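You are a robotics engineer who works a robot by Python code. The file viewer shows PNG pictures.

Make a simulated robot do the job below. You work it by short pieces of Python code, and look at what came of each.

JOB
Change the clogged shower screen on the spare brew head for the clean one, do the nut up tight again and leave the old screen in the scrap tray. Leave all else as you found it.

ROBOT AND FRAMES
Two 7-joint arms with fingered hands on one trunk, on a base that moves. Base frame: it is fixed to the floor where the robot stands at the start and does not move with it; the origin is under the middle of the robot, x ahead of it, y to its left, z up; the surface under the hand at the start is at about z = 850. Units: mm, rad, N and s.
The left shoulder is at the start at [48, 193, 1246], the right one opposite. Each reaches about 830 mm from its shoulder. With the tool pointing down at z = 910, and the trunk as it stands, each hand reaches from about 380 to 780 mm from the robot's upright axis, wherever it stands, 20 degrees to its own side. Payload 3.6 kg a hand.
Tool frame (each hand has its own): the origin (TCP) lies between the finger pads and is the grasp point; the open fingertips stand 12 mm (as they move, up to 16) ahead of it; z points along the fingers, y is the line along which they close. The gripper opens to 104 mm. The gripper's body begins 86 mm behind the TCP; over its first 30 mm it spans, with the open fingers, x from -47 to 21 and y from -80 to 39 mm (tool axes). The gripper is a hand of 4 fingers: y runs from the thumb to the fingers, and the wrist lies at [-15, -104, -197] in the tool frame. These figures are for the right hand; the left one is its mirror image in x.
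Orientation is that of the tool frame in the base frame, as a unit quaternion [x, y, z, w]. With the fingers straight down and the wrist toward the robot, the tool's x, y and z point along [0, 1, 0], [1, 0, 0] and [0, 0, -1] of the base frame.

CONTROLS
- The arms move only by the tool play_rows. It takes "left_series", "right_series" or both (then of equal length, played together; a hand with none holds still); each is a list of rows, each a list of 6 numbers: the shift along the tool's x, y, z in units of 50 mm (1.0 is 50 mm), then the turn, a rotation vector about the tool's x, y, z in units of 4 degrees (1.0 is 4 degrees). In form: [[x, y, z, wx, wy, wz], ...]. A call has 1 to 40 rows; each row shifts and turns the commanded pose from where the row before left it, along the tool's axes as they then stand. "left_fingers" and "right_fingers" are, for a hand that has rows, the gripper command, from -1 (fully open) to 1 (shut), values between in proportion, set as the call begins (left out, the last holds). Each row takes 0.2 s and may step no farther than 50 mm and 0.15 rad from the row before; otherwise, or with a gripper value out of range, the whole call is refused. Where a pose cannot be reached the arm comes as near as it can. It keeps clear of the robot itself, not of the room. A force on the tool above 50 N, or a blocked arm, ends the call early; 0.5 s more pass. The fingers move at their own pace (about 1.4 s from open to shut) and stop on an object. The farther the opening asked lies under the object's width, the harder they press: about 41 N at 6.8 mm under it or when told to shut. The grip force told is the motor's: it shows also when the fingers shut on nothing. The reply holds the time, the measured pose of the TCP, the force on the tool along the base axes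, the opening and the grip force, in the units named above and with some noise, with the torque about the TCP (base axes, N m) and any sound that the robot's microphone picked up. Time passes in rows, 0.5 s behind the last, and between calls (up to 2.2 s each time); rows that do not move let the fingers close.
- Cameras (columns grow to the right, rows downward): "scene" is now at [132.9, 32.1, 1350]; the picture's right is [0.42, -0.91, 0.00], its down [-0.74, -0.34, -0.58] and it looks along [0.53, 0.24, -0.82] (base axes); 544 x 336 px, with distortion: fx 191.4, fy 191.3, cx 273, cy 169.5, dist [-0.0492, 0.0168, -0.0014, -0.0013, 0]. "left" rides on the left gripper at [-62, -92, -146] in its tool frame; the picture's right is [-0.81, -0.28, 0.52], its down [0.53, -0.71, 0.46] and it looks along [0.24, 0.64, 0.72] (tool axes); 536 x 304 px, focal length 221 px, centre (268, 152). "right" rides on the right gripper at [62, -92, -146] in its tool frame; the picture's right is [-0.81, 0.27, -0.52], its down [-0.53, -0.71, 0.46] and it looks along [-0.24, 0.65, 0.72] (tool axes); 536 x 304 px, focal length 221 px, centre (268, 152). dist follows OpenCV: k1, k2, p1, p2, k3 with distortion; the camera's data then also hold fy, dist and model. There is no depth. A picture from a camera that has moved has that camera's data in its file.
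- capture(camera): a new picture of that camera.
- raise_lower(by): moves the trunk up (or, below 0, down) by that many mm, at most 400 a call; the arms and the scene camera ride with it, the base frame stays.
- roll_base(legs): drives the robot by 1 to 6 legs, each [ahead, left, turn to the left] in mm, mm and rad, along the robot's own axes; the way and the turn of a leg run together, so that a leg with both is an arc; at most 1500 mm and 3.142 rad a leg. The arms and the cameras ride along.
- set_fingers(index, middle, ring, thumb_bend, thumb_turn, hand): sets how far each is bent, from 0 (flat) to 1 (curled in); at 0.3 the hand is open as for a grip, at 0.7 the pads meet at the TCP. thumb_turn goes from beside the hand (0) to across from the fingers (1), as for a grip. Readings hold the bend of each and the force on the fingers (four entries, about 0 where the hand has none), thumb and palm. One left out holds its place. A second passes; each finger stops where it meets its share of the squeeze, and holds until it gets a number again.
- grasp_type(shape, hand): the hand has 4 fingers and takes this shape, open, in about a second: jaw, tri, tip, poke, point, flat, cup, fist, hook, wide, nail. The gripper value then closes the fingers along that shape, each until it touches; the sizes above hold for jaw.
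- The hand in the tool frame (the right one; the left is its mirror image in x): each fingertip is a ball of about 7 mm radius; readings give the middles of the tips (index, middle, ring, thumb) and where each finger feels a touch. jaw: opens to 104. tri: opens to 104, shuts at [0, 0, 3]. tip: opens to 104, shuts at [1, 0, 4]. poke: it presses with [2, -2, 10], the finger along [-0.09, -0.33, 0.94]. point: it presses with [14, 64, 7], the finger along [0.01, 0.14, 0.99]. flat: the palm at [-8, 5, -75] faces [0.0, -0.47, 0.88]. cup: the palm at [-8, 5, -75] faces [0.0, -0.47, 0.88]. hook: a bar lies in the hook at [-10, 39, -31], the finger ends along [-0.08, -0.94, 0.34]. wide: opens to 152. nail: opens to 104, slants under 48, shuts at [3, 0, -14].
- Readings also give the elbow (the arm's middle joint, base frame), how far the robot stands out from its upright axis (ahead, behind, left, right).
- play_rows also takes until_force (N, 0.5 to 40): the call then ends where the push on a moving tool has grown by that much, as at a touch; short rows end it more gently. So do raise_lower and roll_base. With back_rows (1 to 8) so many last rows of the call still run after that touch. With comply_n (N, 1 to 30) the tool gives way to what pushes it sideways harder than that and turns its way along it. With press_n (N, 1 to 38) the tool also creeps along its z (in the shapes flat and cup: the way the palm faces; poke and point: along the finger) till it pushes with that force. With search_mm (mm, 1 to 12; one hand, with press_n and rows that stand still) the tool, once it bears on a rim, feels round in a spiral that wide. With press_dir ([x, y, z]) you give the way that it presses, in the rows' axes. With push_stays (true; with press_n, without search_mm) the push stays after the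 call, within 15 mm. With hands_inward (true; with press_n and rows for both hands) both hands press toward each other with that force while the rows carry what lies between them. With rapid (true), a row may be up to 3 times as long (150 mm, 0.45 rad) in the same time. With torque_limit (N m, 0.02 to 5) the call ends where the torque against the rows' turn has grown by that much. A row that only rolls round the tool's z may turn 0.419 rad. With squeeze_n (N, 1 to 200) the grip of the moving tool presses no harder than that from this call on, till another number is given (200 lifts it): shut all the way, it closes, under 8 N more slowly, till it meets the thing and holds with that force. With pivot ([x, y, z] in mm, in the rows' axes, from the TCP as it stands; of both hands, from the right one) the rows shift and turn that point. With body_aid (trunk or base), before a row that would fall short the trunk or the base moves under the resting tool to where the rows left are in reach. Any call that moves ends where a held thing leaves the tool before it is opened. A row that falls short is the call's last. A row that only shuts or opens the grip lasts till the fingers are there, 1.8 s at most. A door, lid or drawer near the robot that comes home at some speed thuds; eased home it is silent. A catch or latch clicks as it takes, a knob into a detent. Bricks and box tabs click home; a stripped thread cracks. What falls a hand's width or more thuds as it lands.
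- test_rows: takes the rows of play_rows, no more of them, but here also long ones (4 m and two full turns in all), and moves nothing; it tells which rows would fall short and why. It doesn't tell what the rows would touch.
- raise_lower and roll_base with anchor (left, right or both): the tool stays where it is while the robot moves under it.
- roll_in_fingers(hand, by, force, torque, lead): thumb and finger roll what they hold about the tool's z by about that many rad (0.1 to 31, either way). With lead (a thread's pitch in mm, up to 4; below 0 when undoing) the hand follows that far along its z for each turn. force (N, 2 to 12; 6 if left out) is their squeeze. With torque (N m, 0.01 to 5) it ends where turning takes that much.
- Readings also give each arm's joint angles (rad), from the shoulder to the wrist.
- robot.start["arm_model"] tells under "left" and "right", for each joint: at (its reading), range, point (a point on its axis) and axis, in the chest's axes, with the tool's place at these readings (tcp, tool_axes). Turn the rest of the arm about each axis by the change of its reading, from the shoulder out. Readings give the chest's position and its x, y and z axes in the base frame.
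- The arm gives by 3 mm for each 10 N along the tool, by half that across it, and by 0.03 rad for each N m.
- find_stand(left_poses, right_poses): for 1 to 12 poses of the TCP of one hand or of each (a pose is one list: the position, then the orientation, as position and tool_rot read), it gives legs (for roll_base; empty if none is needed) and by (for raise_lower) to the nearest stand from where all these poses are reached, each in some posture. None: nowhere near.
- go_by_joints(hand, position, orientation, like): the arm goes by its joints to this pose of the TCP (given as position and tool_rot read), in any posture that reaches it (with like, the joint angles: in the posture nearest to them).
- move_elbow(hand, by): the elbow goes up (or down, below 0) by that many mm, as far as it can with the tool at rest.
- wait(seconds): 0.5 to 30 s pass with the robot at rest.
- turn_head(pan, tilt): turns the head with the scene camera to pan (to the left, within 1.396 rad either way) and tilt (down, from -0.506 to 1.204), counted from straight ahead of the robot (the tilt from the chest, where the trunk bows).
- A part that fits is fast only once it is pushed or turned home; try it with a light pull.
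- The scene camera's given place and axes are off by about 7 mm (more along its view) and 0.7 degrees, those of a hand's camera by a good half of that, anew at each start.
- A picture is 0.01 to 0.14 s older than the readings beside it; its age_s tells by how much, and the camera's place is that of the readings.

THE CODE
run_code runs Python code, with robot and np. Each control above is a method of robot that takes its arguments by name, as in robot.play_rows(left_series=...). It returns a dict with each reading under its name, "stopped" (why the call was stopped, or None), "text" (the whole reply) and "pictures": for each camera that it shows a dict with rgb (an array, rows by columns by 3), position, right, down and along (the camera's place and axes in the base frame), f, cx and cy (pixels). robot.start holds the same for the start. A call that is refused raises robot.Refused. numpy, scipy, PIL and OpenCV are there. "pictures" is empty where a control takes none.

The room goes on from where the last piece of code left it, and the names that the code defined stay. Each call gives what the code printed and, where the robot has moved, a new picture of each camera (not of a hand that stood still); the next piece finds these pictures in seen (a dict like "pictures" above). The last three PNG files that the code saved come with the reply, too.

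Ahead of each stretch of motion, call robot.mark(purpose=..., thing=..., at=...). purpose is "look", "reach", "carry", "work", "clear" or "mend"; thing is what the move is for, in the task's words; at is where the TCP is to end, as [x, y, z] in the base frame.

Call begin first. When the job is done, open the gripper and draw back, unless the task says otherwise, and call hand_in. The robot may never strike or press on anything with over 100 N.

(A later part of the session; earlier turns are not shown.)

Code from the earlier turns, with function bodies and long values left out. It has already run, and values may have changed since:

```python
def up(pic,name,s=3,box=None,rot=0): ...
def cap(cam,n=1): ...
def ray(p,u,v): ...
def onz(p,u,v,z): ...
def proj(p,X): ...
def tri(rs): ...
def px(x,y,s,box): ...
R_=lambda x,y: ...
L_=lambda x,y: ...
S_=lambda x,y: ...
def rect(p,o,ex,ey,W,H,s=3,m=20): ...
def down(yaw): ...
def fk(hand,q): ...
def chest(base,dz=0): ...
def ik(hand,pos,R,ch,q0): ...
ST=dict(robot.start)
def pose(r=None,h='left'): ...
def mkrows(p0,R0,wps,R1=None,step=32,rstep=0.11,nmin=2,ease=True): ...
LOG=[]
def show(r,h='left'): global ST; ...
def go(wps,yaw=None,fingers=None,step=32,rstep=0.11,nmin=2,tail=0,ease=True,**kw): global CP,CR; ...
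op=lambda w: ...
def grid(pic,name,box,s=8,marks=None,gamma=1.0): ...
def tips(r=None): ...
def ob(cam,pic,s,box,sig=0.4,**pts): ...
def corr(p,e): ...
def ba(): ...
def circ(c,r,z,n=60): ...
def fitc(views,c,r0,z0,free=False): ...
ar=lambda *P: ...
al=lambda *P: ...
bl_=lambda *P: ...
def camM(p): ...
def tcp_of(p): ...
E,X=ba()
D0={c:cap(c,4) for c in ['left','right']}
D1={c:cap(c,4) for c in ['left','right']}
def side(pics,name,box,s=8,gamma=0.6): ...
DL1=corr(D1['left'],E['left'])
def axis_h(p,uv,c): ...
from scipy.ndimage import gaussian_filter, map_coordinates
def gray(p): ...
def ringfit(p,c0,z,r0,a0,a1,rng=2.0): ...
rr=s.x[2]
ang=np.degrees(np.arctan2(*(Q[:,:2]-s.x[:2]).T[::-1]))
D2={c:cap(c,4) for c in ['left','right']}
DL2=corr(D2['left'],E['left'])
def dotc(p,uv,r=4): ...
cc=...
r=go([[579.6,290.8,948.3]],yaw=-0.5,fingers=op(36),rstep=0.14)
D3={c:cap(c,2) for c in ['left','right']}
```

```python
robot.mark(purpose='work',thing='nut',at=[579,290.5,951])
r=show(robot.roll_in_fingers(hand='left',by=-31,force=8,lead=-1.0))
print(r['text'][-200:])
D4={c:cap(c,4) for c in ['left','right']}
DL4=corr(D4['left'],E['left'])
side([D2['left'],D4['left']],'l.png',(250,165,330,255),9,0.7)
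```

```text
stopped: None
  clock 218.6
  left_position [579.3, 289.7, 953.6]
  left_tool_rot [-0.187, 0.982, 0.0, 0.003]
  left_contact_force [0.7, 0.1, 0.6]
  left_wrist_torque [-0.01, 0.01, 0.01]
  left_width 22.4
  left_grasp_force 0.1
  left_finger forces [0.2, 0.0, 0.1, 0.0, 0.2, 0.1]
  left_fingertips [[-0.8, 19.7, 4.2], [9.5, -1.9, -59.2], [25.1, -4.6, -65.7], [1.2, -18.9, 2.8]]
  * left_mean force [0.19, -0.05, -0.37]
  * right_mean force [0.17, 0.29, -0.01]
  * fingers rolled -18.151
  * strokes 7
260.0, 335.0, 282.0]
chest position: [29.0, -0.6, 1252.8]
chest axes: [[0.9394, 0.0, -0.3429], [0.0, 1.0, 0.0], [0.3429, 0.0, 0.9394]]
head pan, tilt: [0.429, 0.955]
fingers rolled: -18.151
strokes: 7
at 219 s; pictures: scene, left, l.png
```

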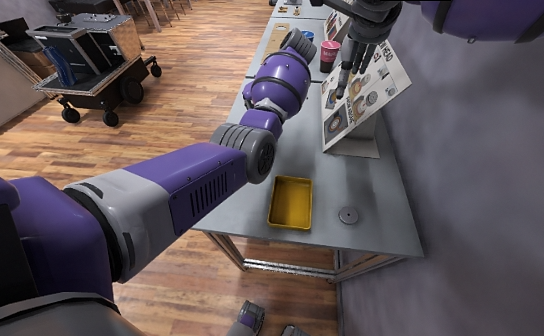

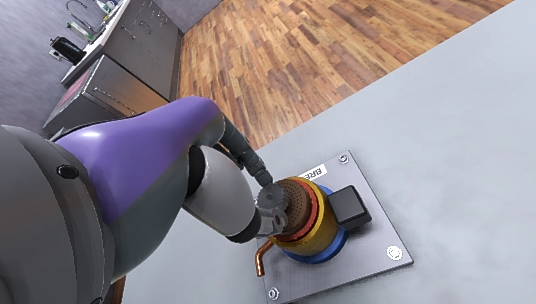

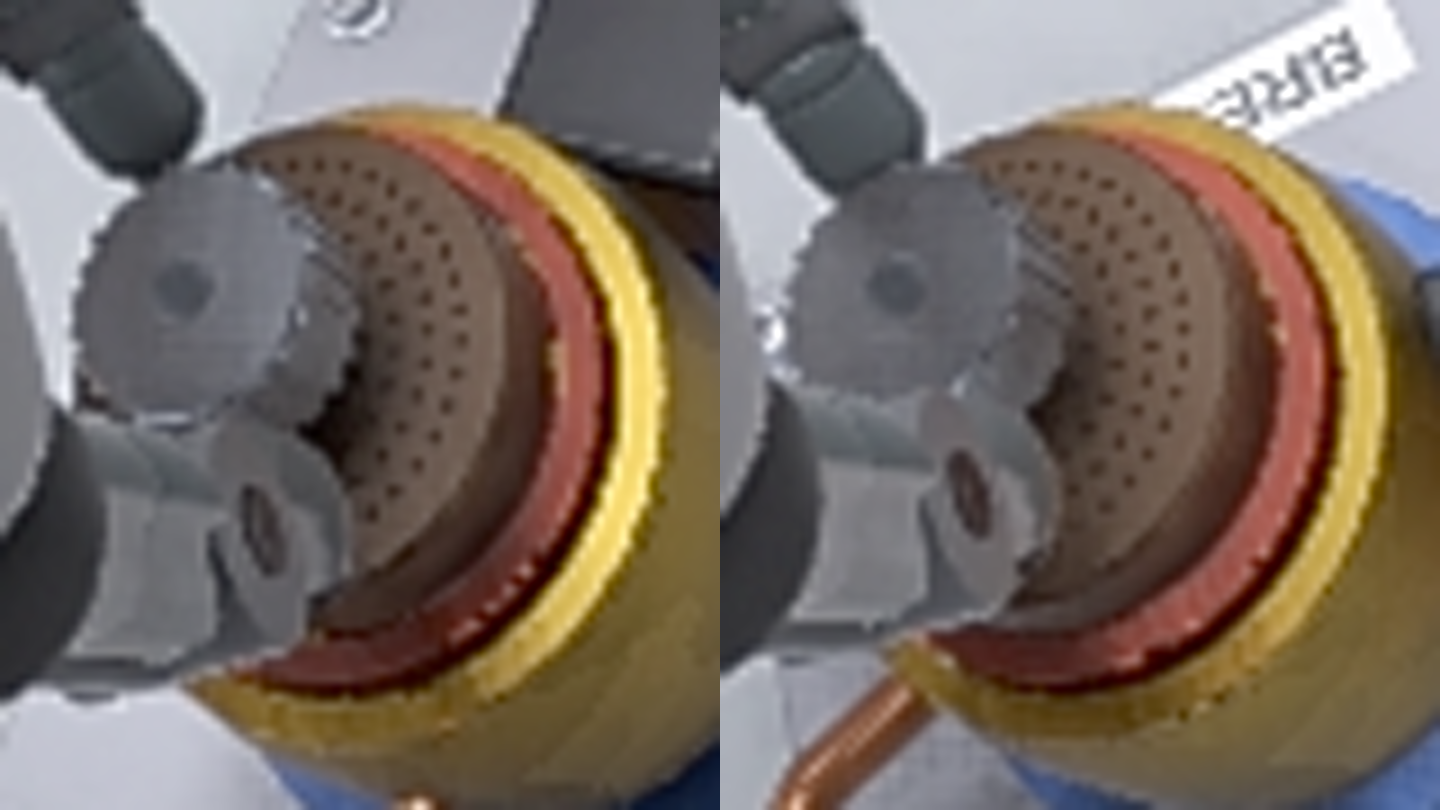

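```python
def yaw_of(R): 
    y=R.apply([0,1,0]); return np.arctan2(y[1],y[0])
def nuth(p,guess,yaw):
    dot=dotc(p,guess); off=np.degrees(yaw-1.053)
    f,cc=ringfit(p,[578,290.3],930,rr,ang[1]+off,ang[-2]+off)
    print(np.round(dot,2),round(f,3),cc,axis_h(p,dot,cc),p['position']); return cc
yw=yaw_of(pose()[1]); print(yw)
cc=nuth(DL4,px(180,287,9,(250,165)),yw)
grid(DL4,'l.png',(250,165,330,255),12,[proj(DL4,circ(cc,rr,930))],0.7)
print(LOG[-1]['left_joint angles'],LOG[-1]['left_elbow'])
```

```text
1.9471424381977585
[269.31 196.67] -0.123 [578.94 289.39] (array([578.7 , 289.03, 951.07]), np.float64(0.4319144974256479)) [ 673.17  225.9  1105.37]
[1.309, -0.066, 0.112, 0.927, -0.819, -2.002, 1.639] [318.5, 174.8, 1091.3]
at 219 s; pictures: l.png
```

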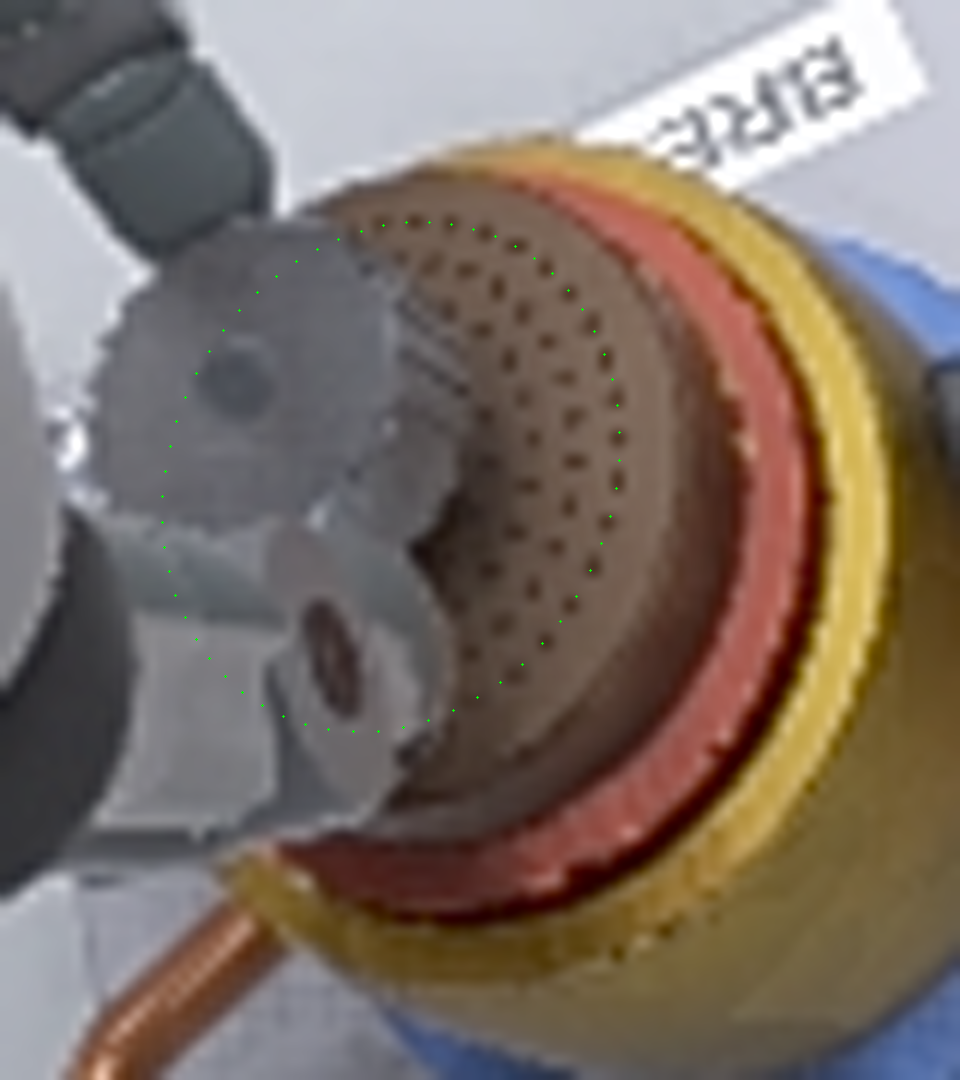

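```python
CP,CR=pose()
robot.mark(purpose='work',thing='nut',at=[579.5,290.6,951])
r=go([[579.9,290.6,949.6]],yaw=-0.5,fingers=op(38),rstep=0.14)
D5={c:cap(c,2) for c in ['left','right']}
side([D3['left'],D5['left']],'l.png',(240,160,320,245),9)
side([D3['right'],D5['right']],'r.png',(0,100,80,185),9)
```

```text
stopped: None
  clock 223.6
  left_position [579.5, 290.5, 949.7]
  left_tool_rot [0.86, 0.509, 0.001, -0.002]
  left_contact_force [-0.3, -0.2, 0.4]
  left_wrist_torque [0.01, 0.0, -0.02]
  left_width 37.2
  left_grasp_force 0.1
  left_finger forces [0.0, 0.1, 0.1, 0.0, 0.0, 0.0]
  left_fingertips [[-0.5, 25.8, 3.6], [8.1, -3.7, -47.1], [24.6, -6.9, -56.3], [-0.2, -27.3, 2.5]]
  * left joints allow a turn about the tool's z of [1.047, -2.793]
at 224 s; pictures: scene, left, l.png, r.png
```

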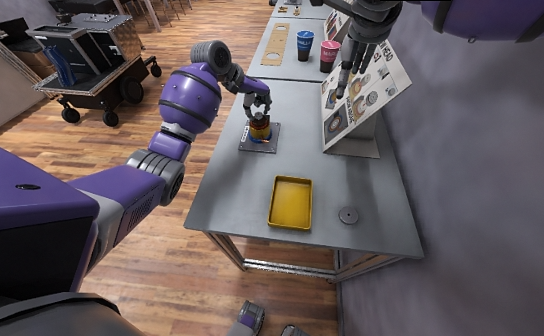

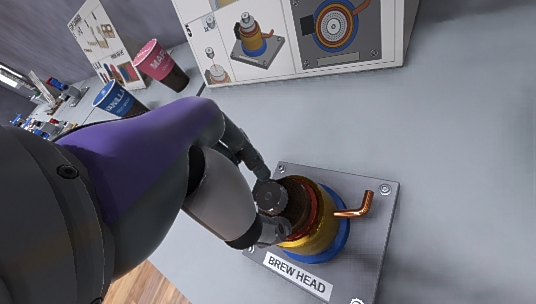

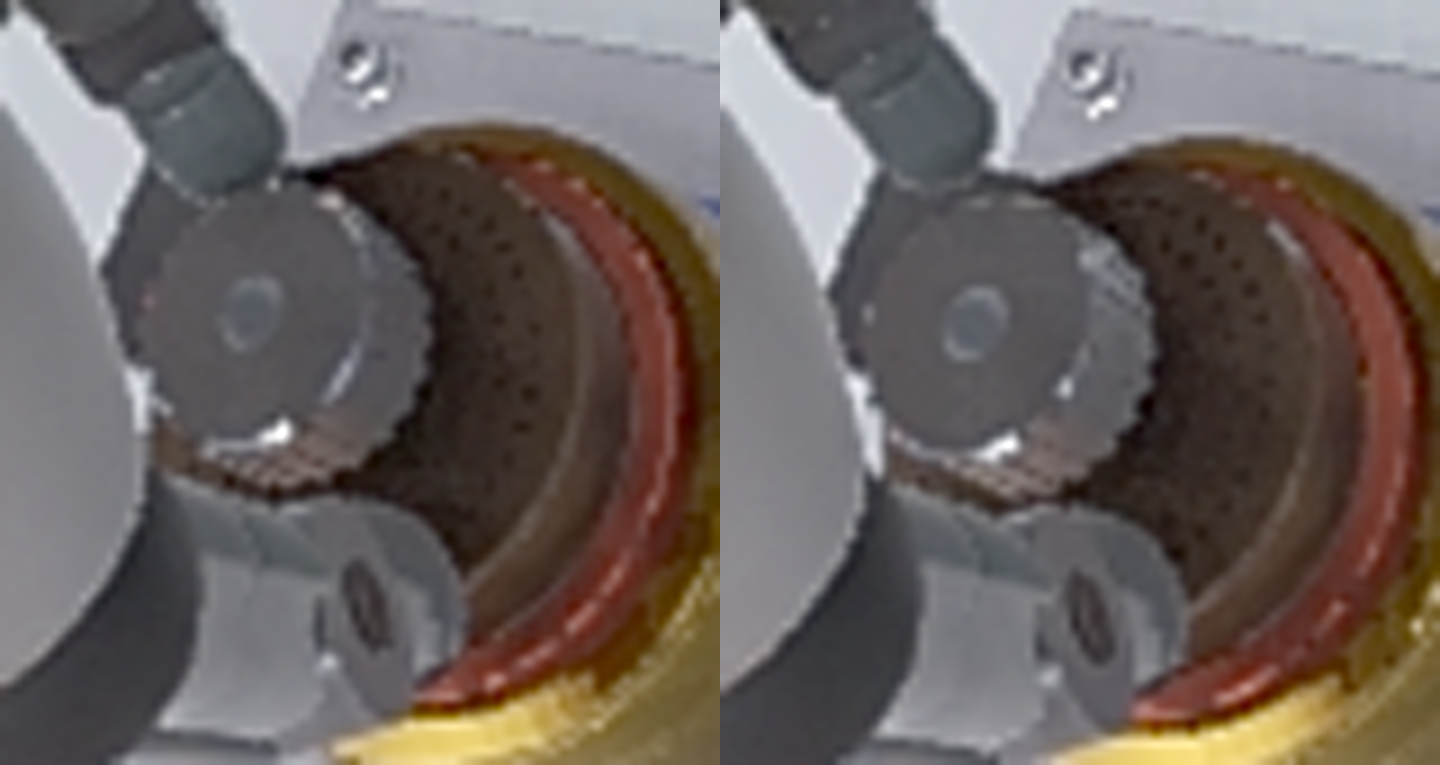

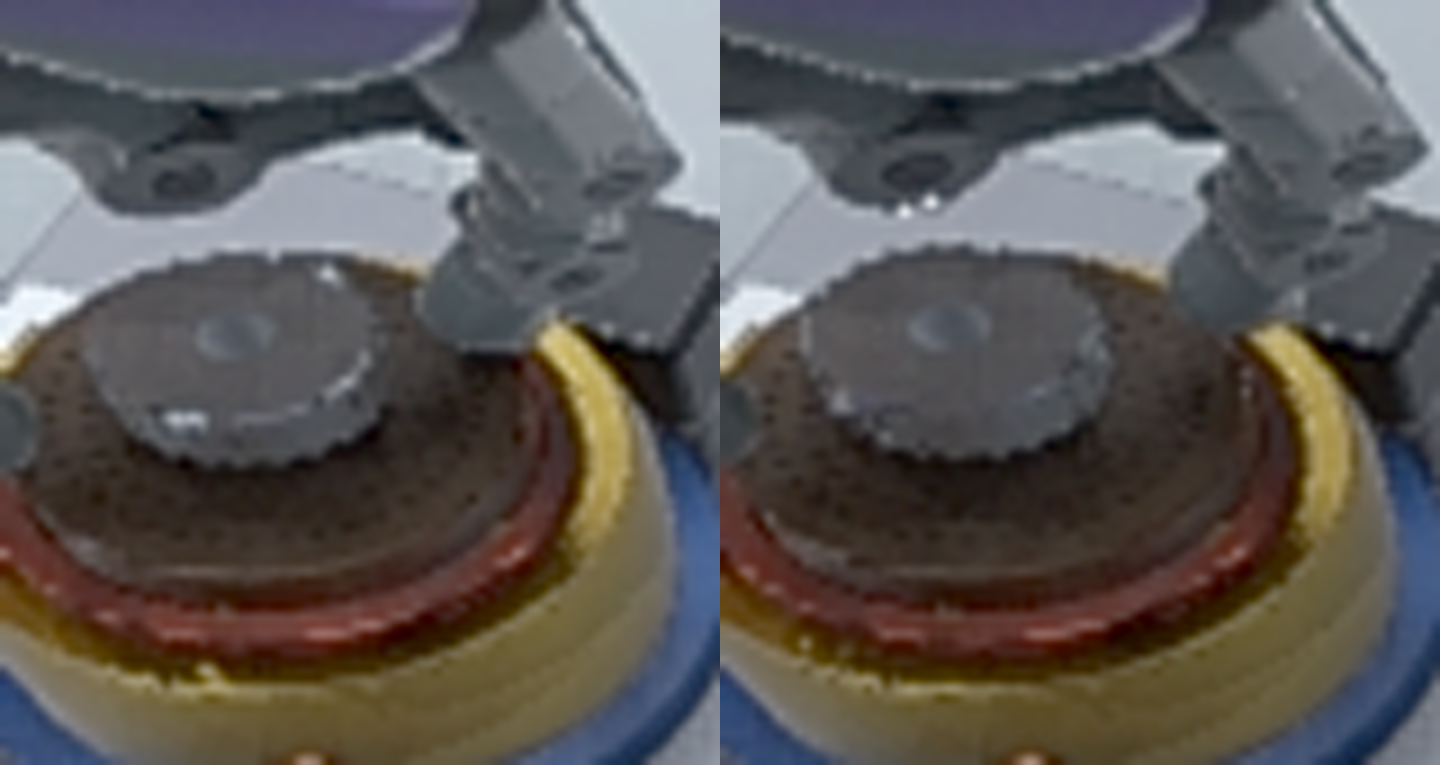

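```python
robot.mark(purpose='work',thing='nut',at=[579.5,290.5,953])
r=show(robot.roll_in_fingers(hand='left',by=-31,force=8,lead=-1.0))
print(r['text'][-200:])
D6={c:cap(c,4) for c in ['left','right']}
DL6=corr(D6['left'],E['left'])
side([D4['left'],D6['left']],'l.png',(250,165,330,255),9,0.7)
```

```text
stopped: the grip shut on nothing
  clock 232.7
  left_position [563.6, 297.8, 951.7]
  left_tool_rot [-0.19, 0.982, 0.004, 0.001]
  left_contact_force [-0.8, -3.2, 0.2]
  left_wrist_torque [-0.01, 0.02, -0.04]
  left_width 2.4
  left_grasp_force 8.4
  left_finger forces [0.1, 0.0, 0.1, 0.0, 0.1, 0.0]
  left_fingertips [[-1.9, 5.5, 2.9], [7.7, -4.1, -50.9], [25.2, -7.3, -59.2], [3.0, -4.1, 2.1]]
  * fingers rolled -2.443
  * strokes 2
.9, -0.8, 1252.4]
chest axes: [[0.9391, 0.0, -0.3437], [0.0, 1.0, 0.0002], [0.3437, -0.0002, 0.9391]]
head pan, tilt: [0.429, 0.955]
fingers rolled: -2.443
strokes: 2
stopped: the grip shut on nothing
at 233 s; pictures: scene, left, l.png
```

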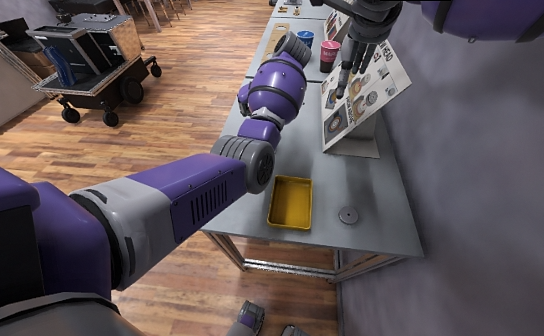

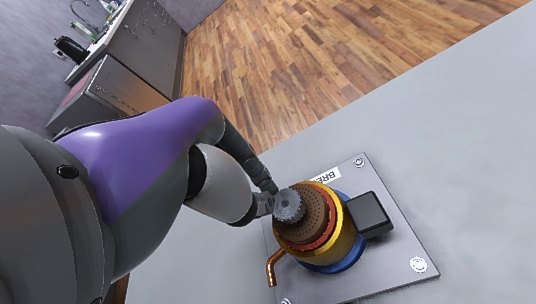

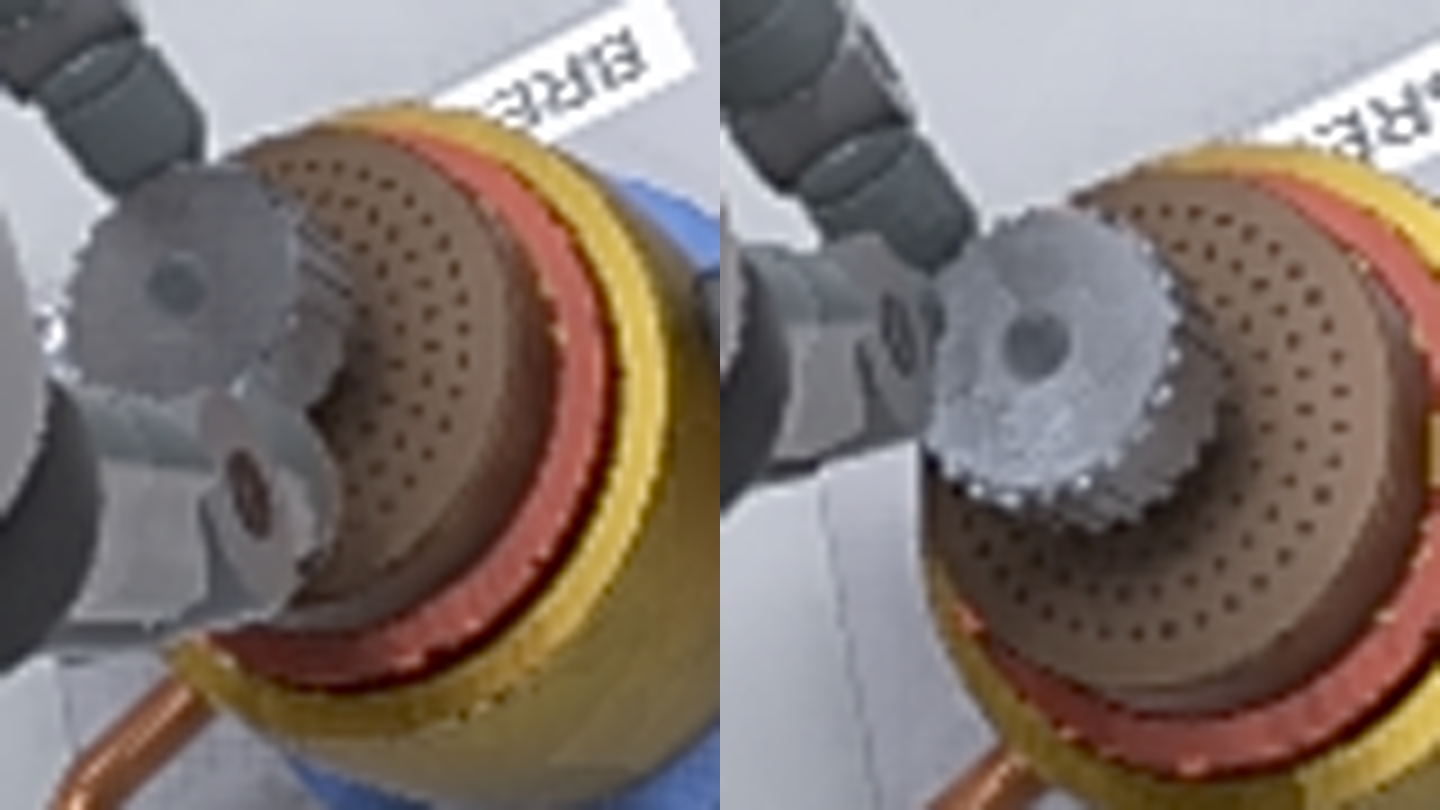

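```python
print(ST['left_joint angles'],ST['left_elbow'])
CP,CR=pose()
robot.mark(purpose='mend',thing='nut',at=[579.7,290.6,951])
r=go([CP+[-2,0.7,17]],step=10)
r=go([[579.9,290.6,966]],yaw=-0.8,fingers=op(40),rstep=0.14)
print(r['left_joint angles'],r['left_elbow'])
D7={c:cap(c,2) for c in ['left','right']}
side([D5['left'],D7['left']],'l.png',(240,160,320,245),9)
side([D5['right'],D7['right']],'r.png',(0,100,80,185),9)
```

```text
[1.246, -0.079, 0.147, 1.045, -0.88, -2.019, 1.573] [307.6, 171.7, 1071.0]
stopped: None
  clock 233.8
  left_position [562.2, 299.5, 967.1]
  left_tool_rot [-0.188, 0.982, 0.003, 0.002]
  left_contact_force [-0.2, -0.3, 0.2]
  left_wrist_torque [-0.02, -0.01, 0.0]
  left_width 0.0
  left_grasp_force 6.4
  left_finger forces [0.0, 0.0, 0.0, 0.1, 0.0, 0.1]
  left_fingertips [[-2.6, 4.8, 3.7], [7.9, -3.7, -50.4], [24.9, -7.4, -58.5], [1.5, -4.5, 2.9]]
  * left joints allow a turn about the tool's z of [3.84, -0.524]
stopped: None
  clock 239.4
  left_position [582.4, 290.7, 965.9]
  left_tool_rot [0.927, 0.374, 0.0, 0.001]
  left_contact_force [0.2, -0.2, 0.9]
  left_wrist_torque [0.01, -0.05, -0.02]
  left_width 39.4
  left_grasp_force 0.1
  left_finger forces [0.0, 0.0, 0.0, 0.0, 0.0, 0.0]
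  left_fingertips [[0.3, 27.5, 4.3], [9.0, -3.9, -47.9], [24.7, -7.3, -55.4], [-0.1, -27.9, 3.0]]
  * left joints allow a turn about the tool's z of [0.873, -3.142]
[1.072, 0.468, -0.01, 1.302, 0.904, -1.609, -0.796] [255.4, 331.0, 1054.5]
at 239 s; pictures: scene, left, l.png, r.png
```

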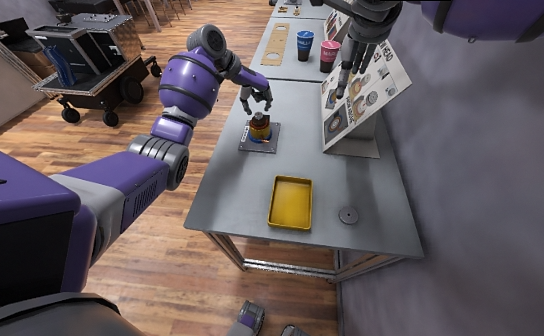

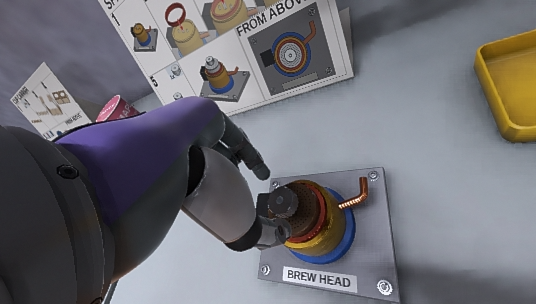

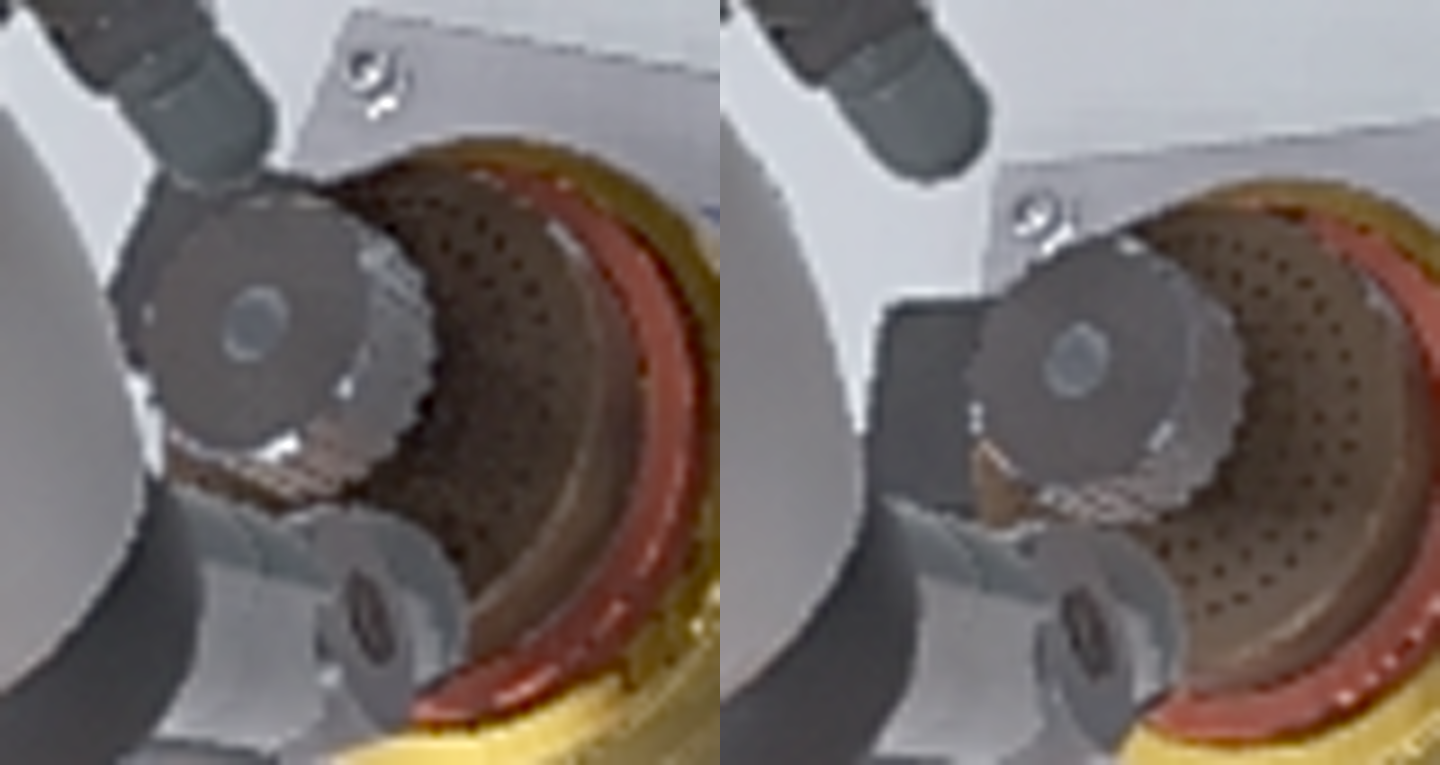

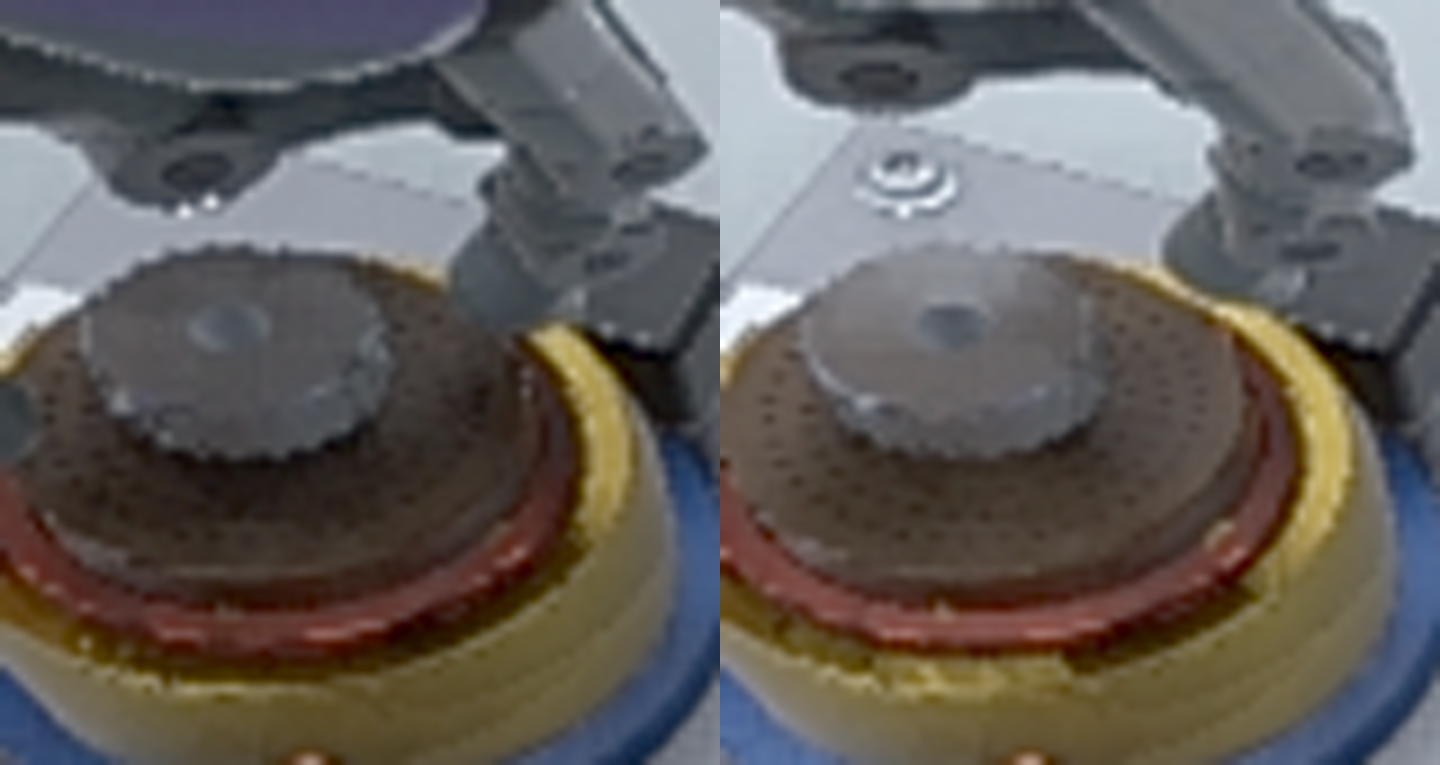

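```python
def brief(r):
    global ST
    ST={**ST,**r}; LOG.append(r)
    p,R=pose(r)
    print(f"t={r['clock']} p={p} yaw={yaw_of(R):.2f} tilt={1000*np.arccos(min(1,-R.apply([0,0,1])[2])):.0f} w={r['left_width']} g={r['left_grasp_force']} F={r.get('left_mean force',r['left_contact_force'])} T={r['left_wrist_torque']} touch={r.get('left_touch')} stop={r['stopped']}",{k:v for k,v in r.items() if k not in robot.start and not any(s in k for s in ['mean force','touch','joints allow'])})
    return r
_show=show; show=brief
def sync():
    global CP,CR
    CP,CR=pose()
def turn_rows(a,dz=0,step=0.14):
    # a: rad about the tool's z (negative = undo); dz: mm up
    n=int(np.ceil(abs(a)*1.2/step)); t=np.arange(n+1)/n; s=0.6*t+0.4*t*t*(3-2*t)
    return [[0,0,float(-dz*d/50),0,0,float(a*d/np.radians(4))] for d in np.diff(s)]
Z=[0.]*6
robot.mark(purpose='mend',thing='nut',at=[579.7,290.4,950.5])
sync(); r=go([[579.9,290.2,950.6]],yaw=-0.8,step=9)
r=show(robot.play_rows(left_series=[Z]*3,left_fingers=1.0,squeeze_n=9))
```

```text
t=240.4 p=[578.5 291.1 949.6] yaw=-0.80 tilt=2 w=39.4 g=0.0 F=[-0.6, 0.5, 0.5] T=[-0.05, 0.01, 0.0] touch=None stop=None {}
t=242.1 p=[579.  290.8 949.4] yaw=-0.80 tilt=2 w=21.4 g=8.8 F=[0.53, -0.27, 0.05] T=[-0.01, -0.04, 0.05] touch=[[-0.5, 13.2, 4.5], None, None, [1.1, -12.6, 2.7]] stop=None {}
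at 242 s; pictures: scene, left
```

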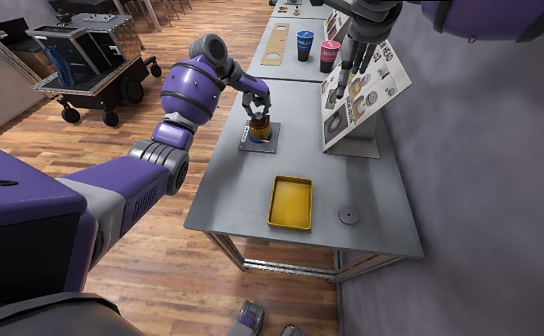

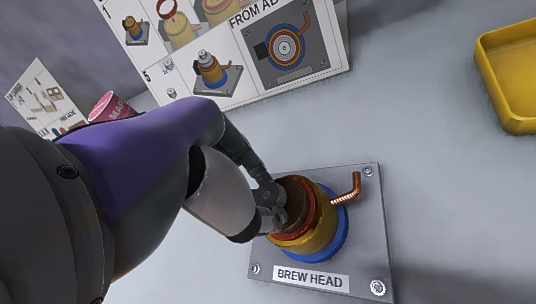

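```python
robot.mark(purpose='work',thing='nut',at=[579,290.8,951])
r=show(robot.play_rows(left_series=turn_rows(-1.7,0.3)+[[0,0,-1.2/50,0,0,0]]+[Z]*3))
print(r['left_joint angles'])
D8={c:cap(c,2) for c in ['left']}
side([D2['left'],D8['left']],'l.png',(250,165,330,255),9,0.7)
```

```text
t=246.1 p=[575.  295.1 950.8] yaw=0.90 tilt=6 w=17.6 g=9.4 F=[-6.96, 6.3, -0.15] T=[0.0, -0.02, -0.14] touch=[[-0.6, 8.5, 3.0], None, None, [1.6, -11.4, 1.9]] stop=None {}
[0.955, 0.223, -0.148, 1.587, -0.257, -1.772, 0.853]
at 246 s; pictures: scene, left, l.png
```

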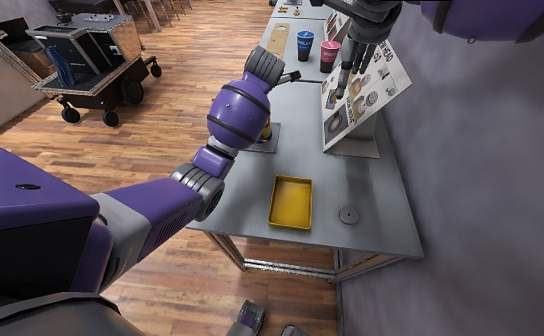

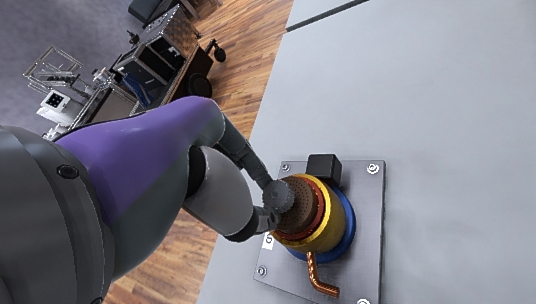

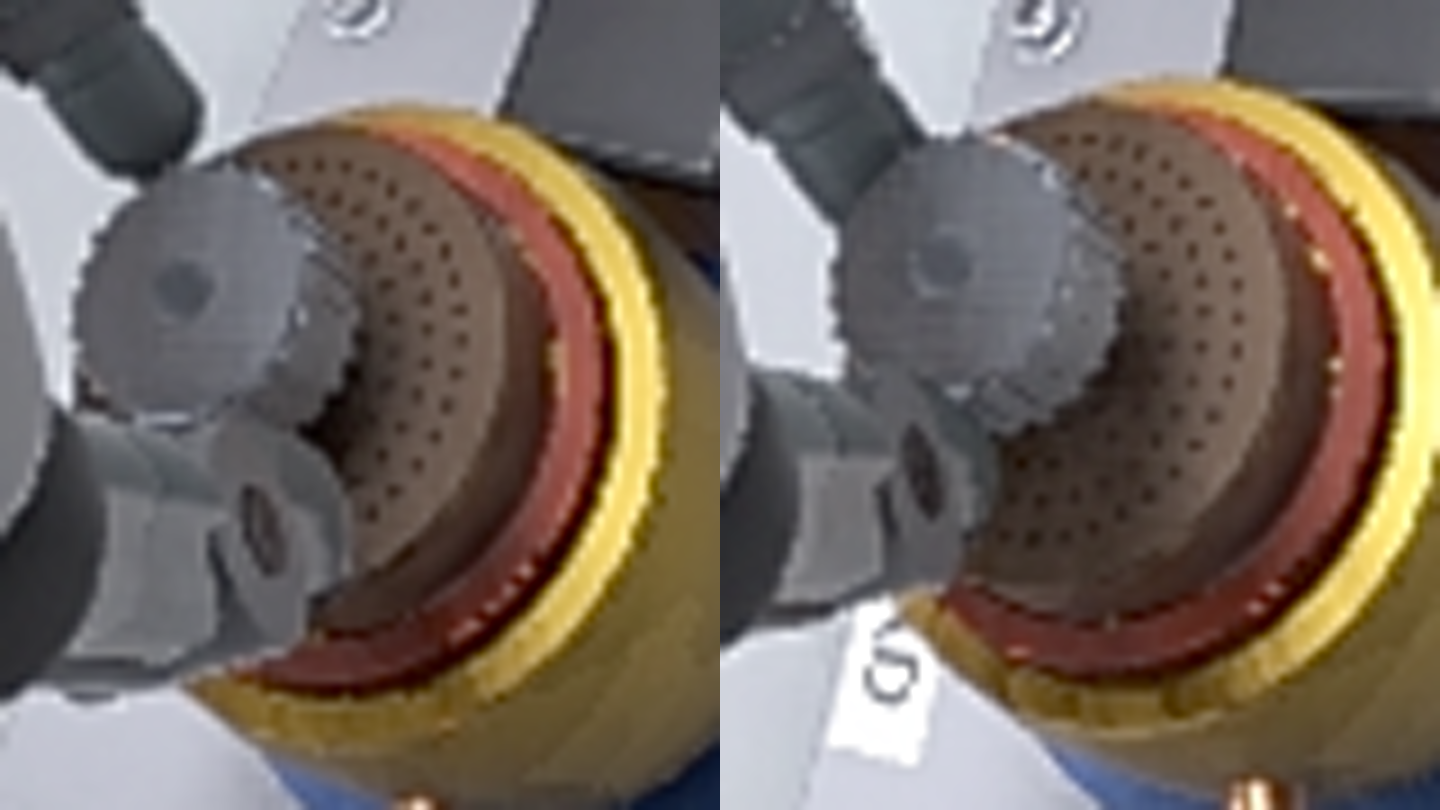

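```python
D8={c:cap(c,5) for c in ['left','right']}
for nm,D,g,yw in [('D3',D3,px(252,314,9,(240,160)),-0.5),('D5',D5,px(255,323,9,(240,160)),-0.5),('D6',D6,px(316,346,9,(250,165)),1.95),('D7',D7,px(358,360,9,(240,160)),-0.8),('D8',D8,px(224,262,9,(250,165)),0.9)]:
    print(nm,end=' '); cc=nuth(corr(D['left'],E['left']),g,yw)
DL8=corr(D8['left'],E['left'])
grid(DL8,'l.png',(245,160,325,250),12,[proj(DL8,circ(cc,rr,930)),proj(DL8,circ(cc,12.9,952))],0.7)
print(LOG[-1]['text'])
```

```text
D3 [273.8  197.04] -0.078 [577.65 287.79] (array([577.43, 289.94, 943.09]), np.float64(2.1579923791520232)) [ 466.93  278.59 1097.65]
D5 [272.02 198.46] -0.077 [579.77 290.75] (array([579.72, 291.17, 943.83]), np.float64(0.42467585370370686)) [ 467.94  277.58 1099.64]
D6 [284.46 202.82] -0.124 [580.37 289.49] (array([580.25, 289.32, 951.43]), np.float64(0.2123887654719477)) [ 659.39  234.39 1101.26]
D7 [284.05 202.78] -0.083 [580.6  290.39] (array([580.64, 290.6 , 942.05]), np.float64(0.21472303065607667)) [ 470.95  313.39 1115.45]
D8 [271.87 193.3 ] -0.112 [578.2  290.26] (array([577.25, 290.35, 954.2 ]), np.float64(0.9625922243265624)) [ 567.84  181.85 1099.85]
clock: 246.1
left_position: [575.0, 295.1, 950.8]
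left_tool_rot: [0.328, 0.945, 0.002, 0.002]
left_contact_force: [-7.2, 5.4, 0.2]
left_mean force: [-6.96, 6.3, -0.15]
left_wrist_torque: [0.0, -0.02, -0.14]
left_width: 17.6
left_grasp_force: 9.4
left_shape: tip
left_bend: [0.64, 1.0, 1.0, 0.63, 1.0]
left_finger forces: [6.3, 0.0, 0.0, 0.0, 11.4, 0.0]
left_fingertips: [[0.7, 14.1, 3.6], [7.7, -2.6, -58.5], [25.4, -3.8, -66.2], [5.1, -14.7, 1.9]]
left_touch: [[-0.6, 8.5, 3.0], -, -, [1.6, -11.4, 1.9]]
left_joint angles: [0.955, 0.223, -0.148, 1.587, -0.257, -1.772, 0.853]
left_elbow: [246.2, 257.7, 1011.3]
right_position: [577.4, 59.8, 1119.1]
right_tool_rot: [0.707, 0.707, 0.001, 0.001]
right_contact_force: [-0.1, 0.0, -0.5]
right_mean force: [-0.27, -0.06, -0.16]
right_wrist_torque: [-0.02, 0.03, 0.01]
right_width: 103.7
right_grasp_force: 0.0
right_shape: jaw
right_bend: [0.3, 0.3, 0.3, 0.3, 0.97]
right_finger forces: [0.0, 0.1, 0.0, 0.0, 0.0, 0.1]
right_fingertips: [[5.9, 57.6, 2.7], [-11.0, 59.0, 3.9], [-28.3, 59.5, 0.5], [0.9, -58.6, 2.5]]
right_joint angles: [2.211, 0.168, -1.749, 1.424, -1.895, 1.297, -1.808]
right_elbow: [349.6, -213.5, 1331.5]
left joints allow a turn about the tool's z of: [2.618, -1.396]
trunk travel left (down, up): [-472.0, 64.0]
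robot x, y, heading: [-1.7, -1.3, -0.001]
stands out: [654.0, 260.0, 350.0, 281.0]
chest position: [28.4, 1.4, 1255.1]
chest axes: [[0.9397, -0.0002, -0.342], [0.0, 1.0, -0.0007], [0.342, 0.0006, 0.9397]]
head pan, tilt: [0.429, 0.955]
at 246 s; pictures: l.png
```

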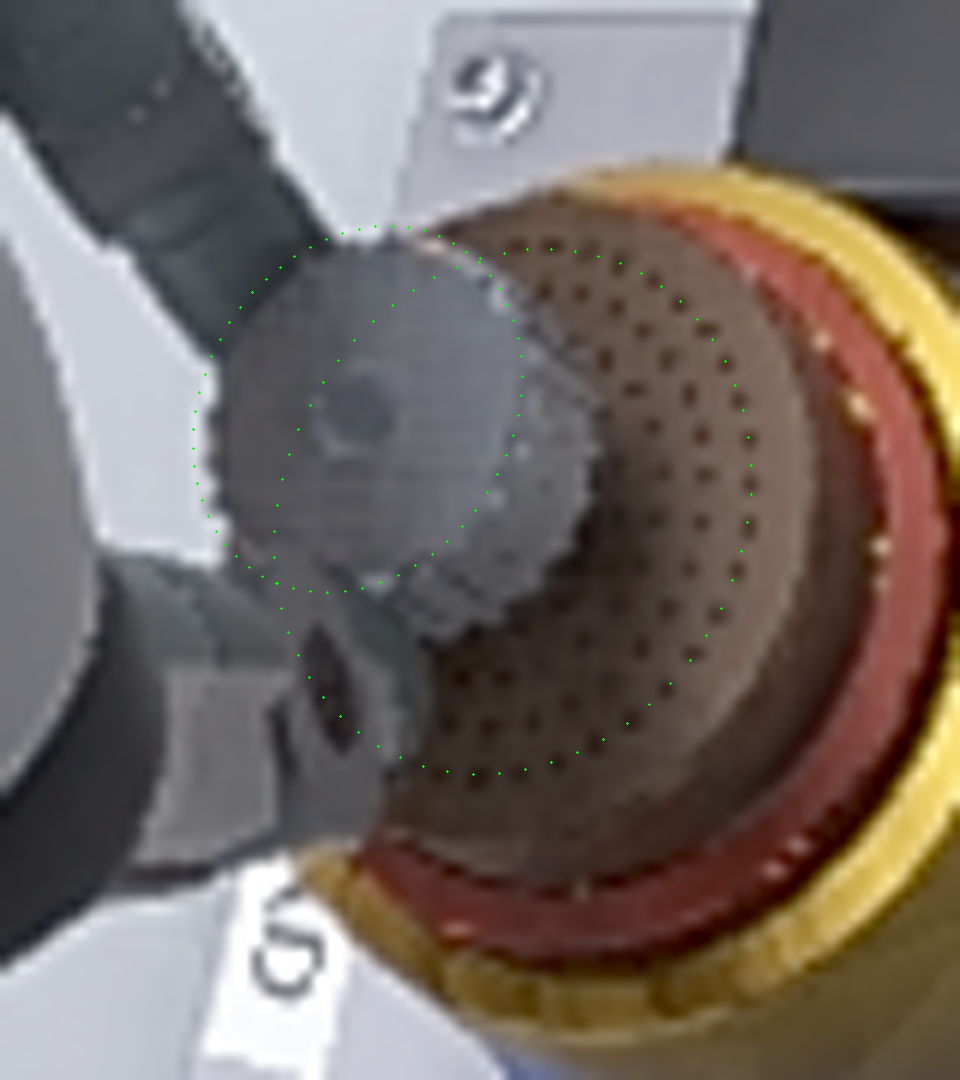

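```python
robot.mark(purpose='mend',thing='nut',at=[579.2,290.8,950])
r=show(robot.play_rows(left_series=[Z]*2+turn_rows(1.2,-1.0),left_fingers=op(38)))
D9={c:cap(c,4) for c in ['left','right']}
side([D5['left'],D9['left']],'l.png',(240,160,320,245),9)
side([D5['right'],D7['right'],D9['right']],'r.png',(0,115,60,175),8)
```

```text
t=250.6 p=[577.8 290.4 949.9] yaw=-0.30 tilt=6 w=37.9 g=0.1 F=[-0.3, -1.5, 0.8] T=[0.0, 0.0, 0.02] touch=None stop=None {}
at 251 s; pictures: scene, left, l.png, r.png
```

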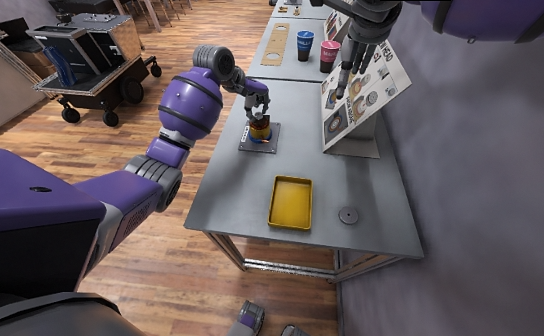

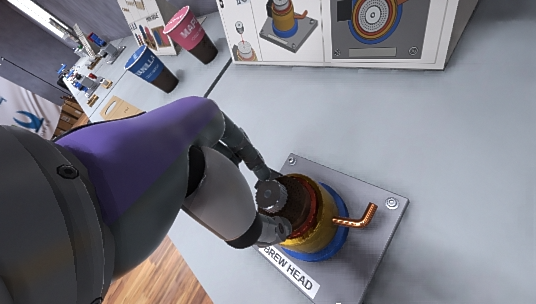

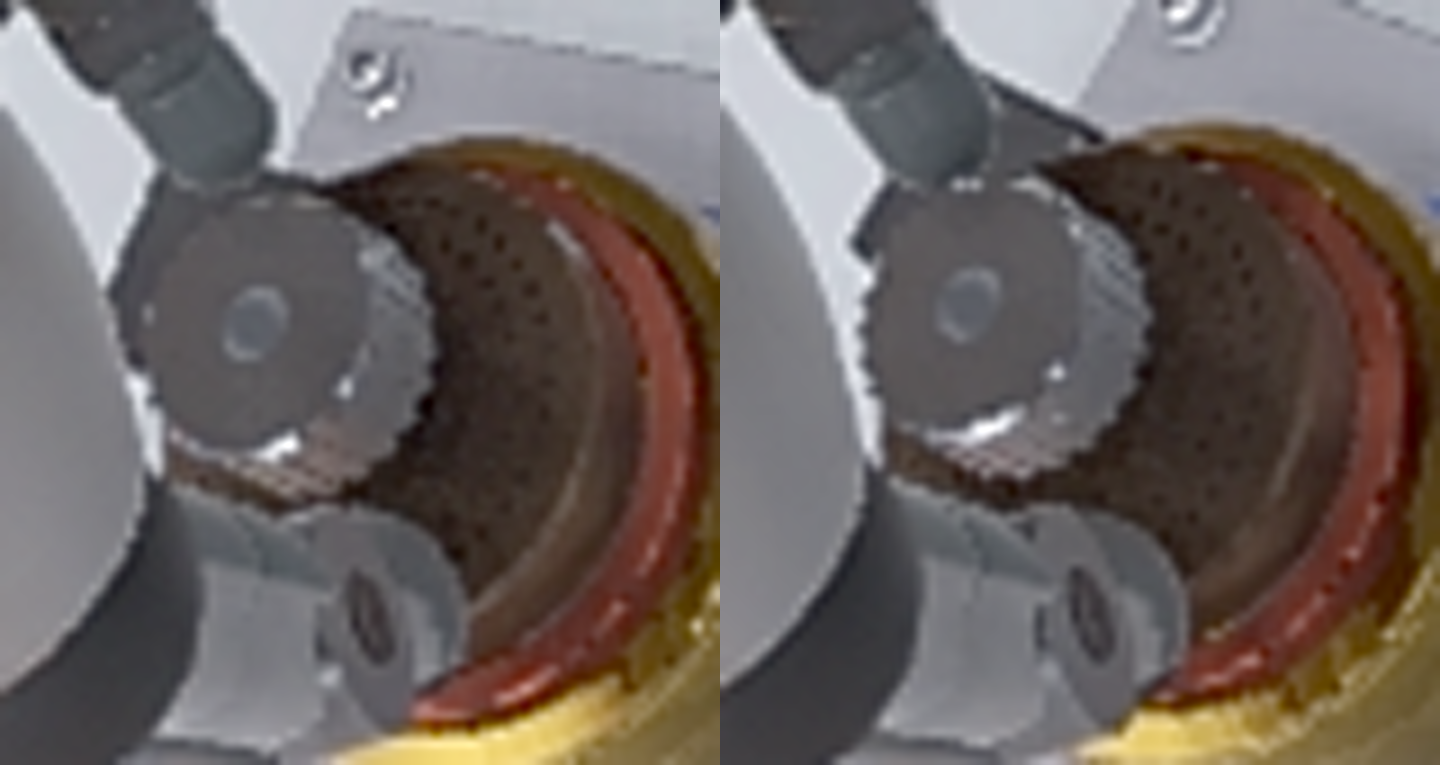

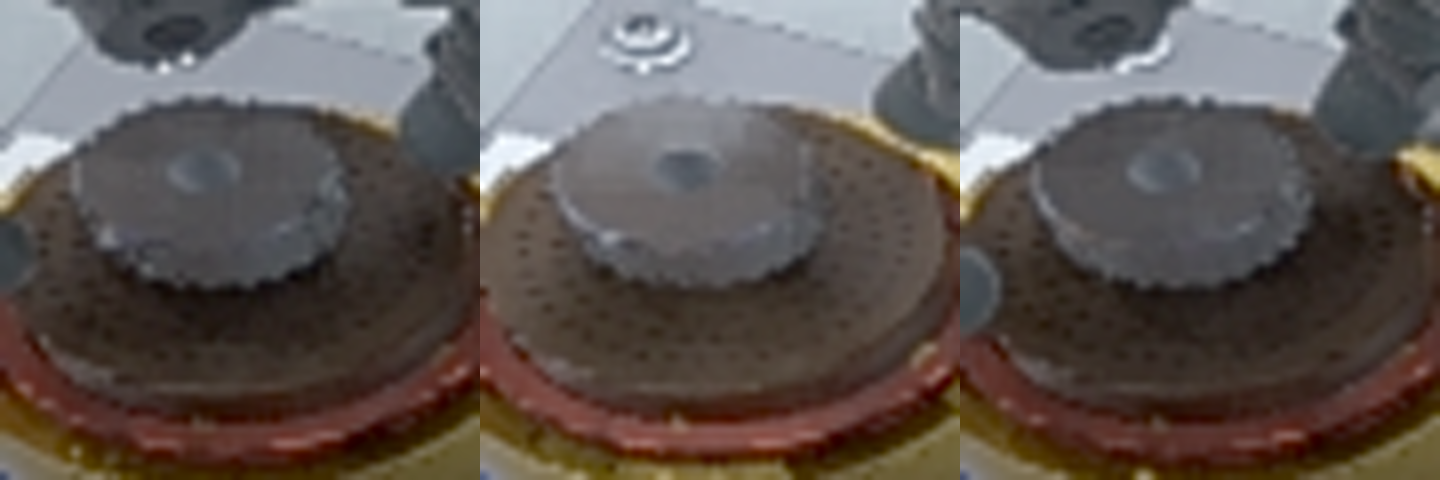

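```python
sync()
r=go([[579.2,290.8,949.9]],yaw=-0.3,fingers=1,nmin=1,tail=3,squeeze_n=9)
robot.mark(purpose='work',thing='nut',at=[579.2,290.8,954])
r=show(robot.play_rows(left_series=[[0,0,-1/50,0,0,0]]*4+[Z]*2,until_force=5))
D10={c:cap(c,4) for c in ['left','right']}
side([D9['left'],D10['left']],'l.png',(240,160,320,245),9)
side([D9['right'],D10['right']],'r.png',(0,105,70,175),10)
```

```text
t=251.8 p=[578.7 291.7 950.4] yaw=-0.30 tilt=4 w=24.1 g=6.5 F=[-0.33, -0.16, 0.23] T=[0.01, -0.02, -0.01] touch=[[0.2, 12.9, 3.9], None, None, [-1.3, -12.1, 3.1]] stop=None {}
t=253.3 p=[579. 291. 951.] yaw=-0.30 tilt=4 w=20.4 g=8.7 F=[-1.6, 1.0, -1.0] T=[0.01, 0.02, -0.03] touch=[[-0.1, 15.1, 4.7], None, None, [-0.8, -10.9, 2.9]] stop=stopped in row 5 (left hand): the force on the tool changed by as much as was asked; the commanded pose now lies on the row's line, as far along as the tool got {'stopped in row 5 (left hand)': "the force on the tool changed by as much as was asked; the commanded pose now lies on the row's line, as far along as the tool got"}
at 253 s; pictures: scene, left, l.png, r.png
```

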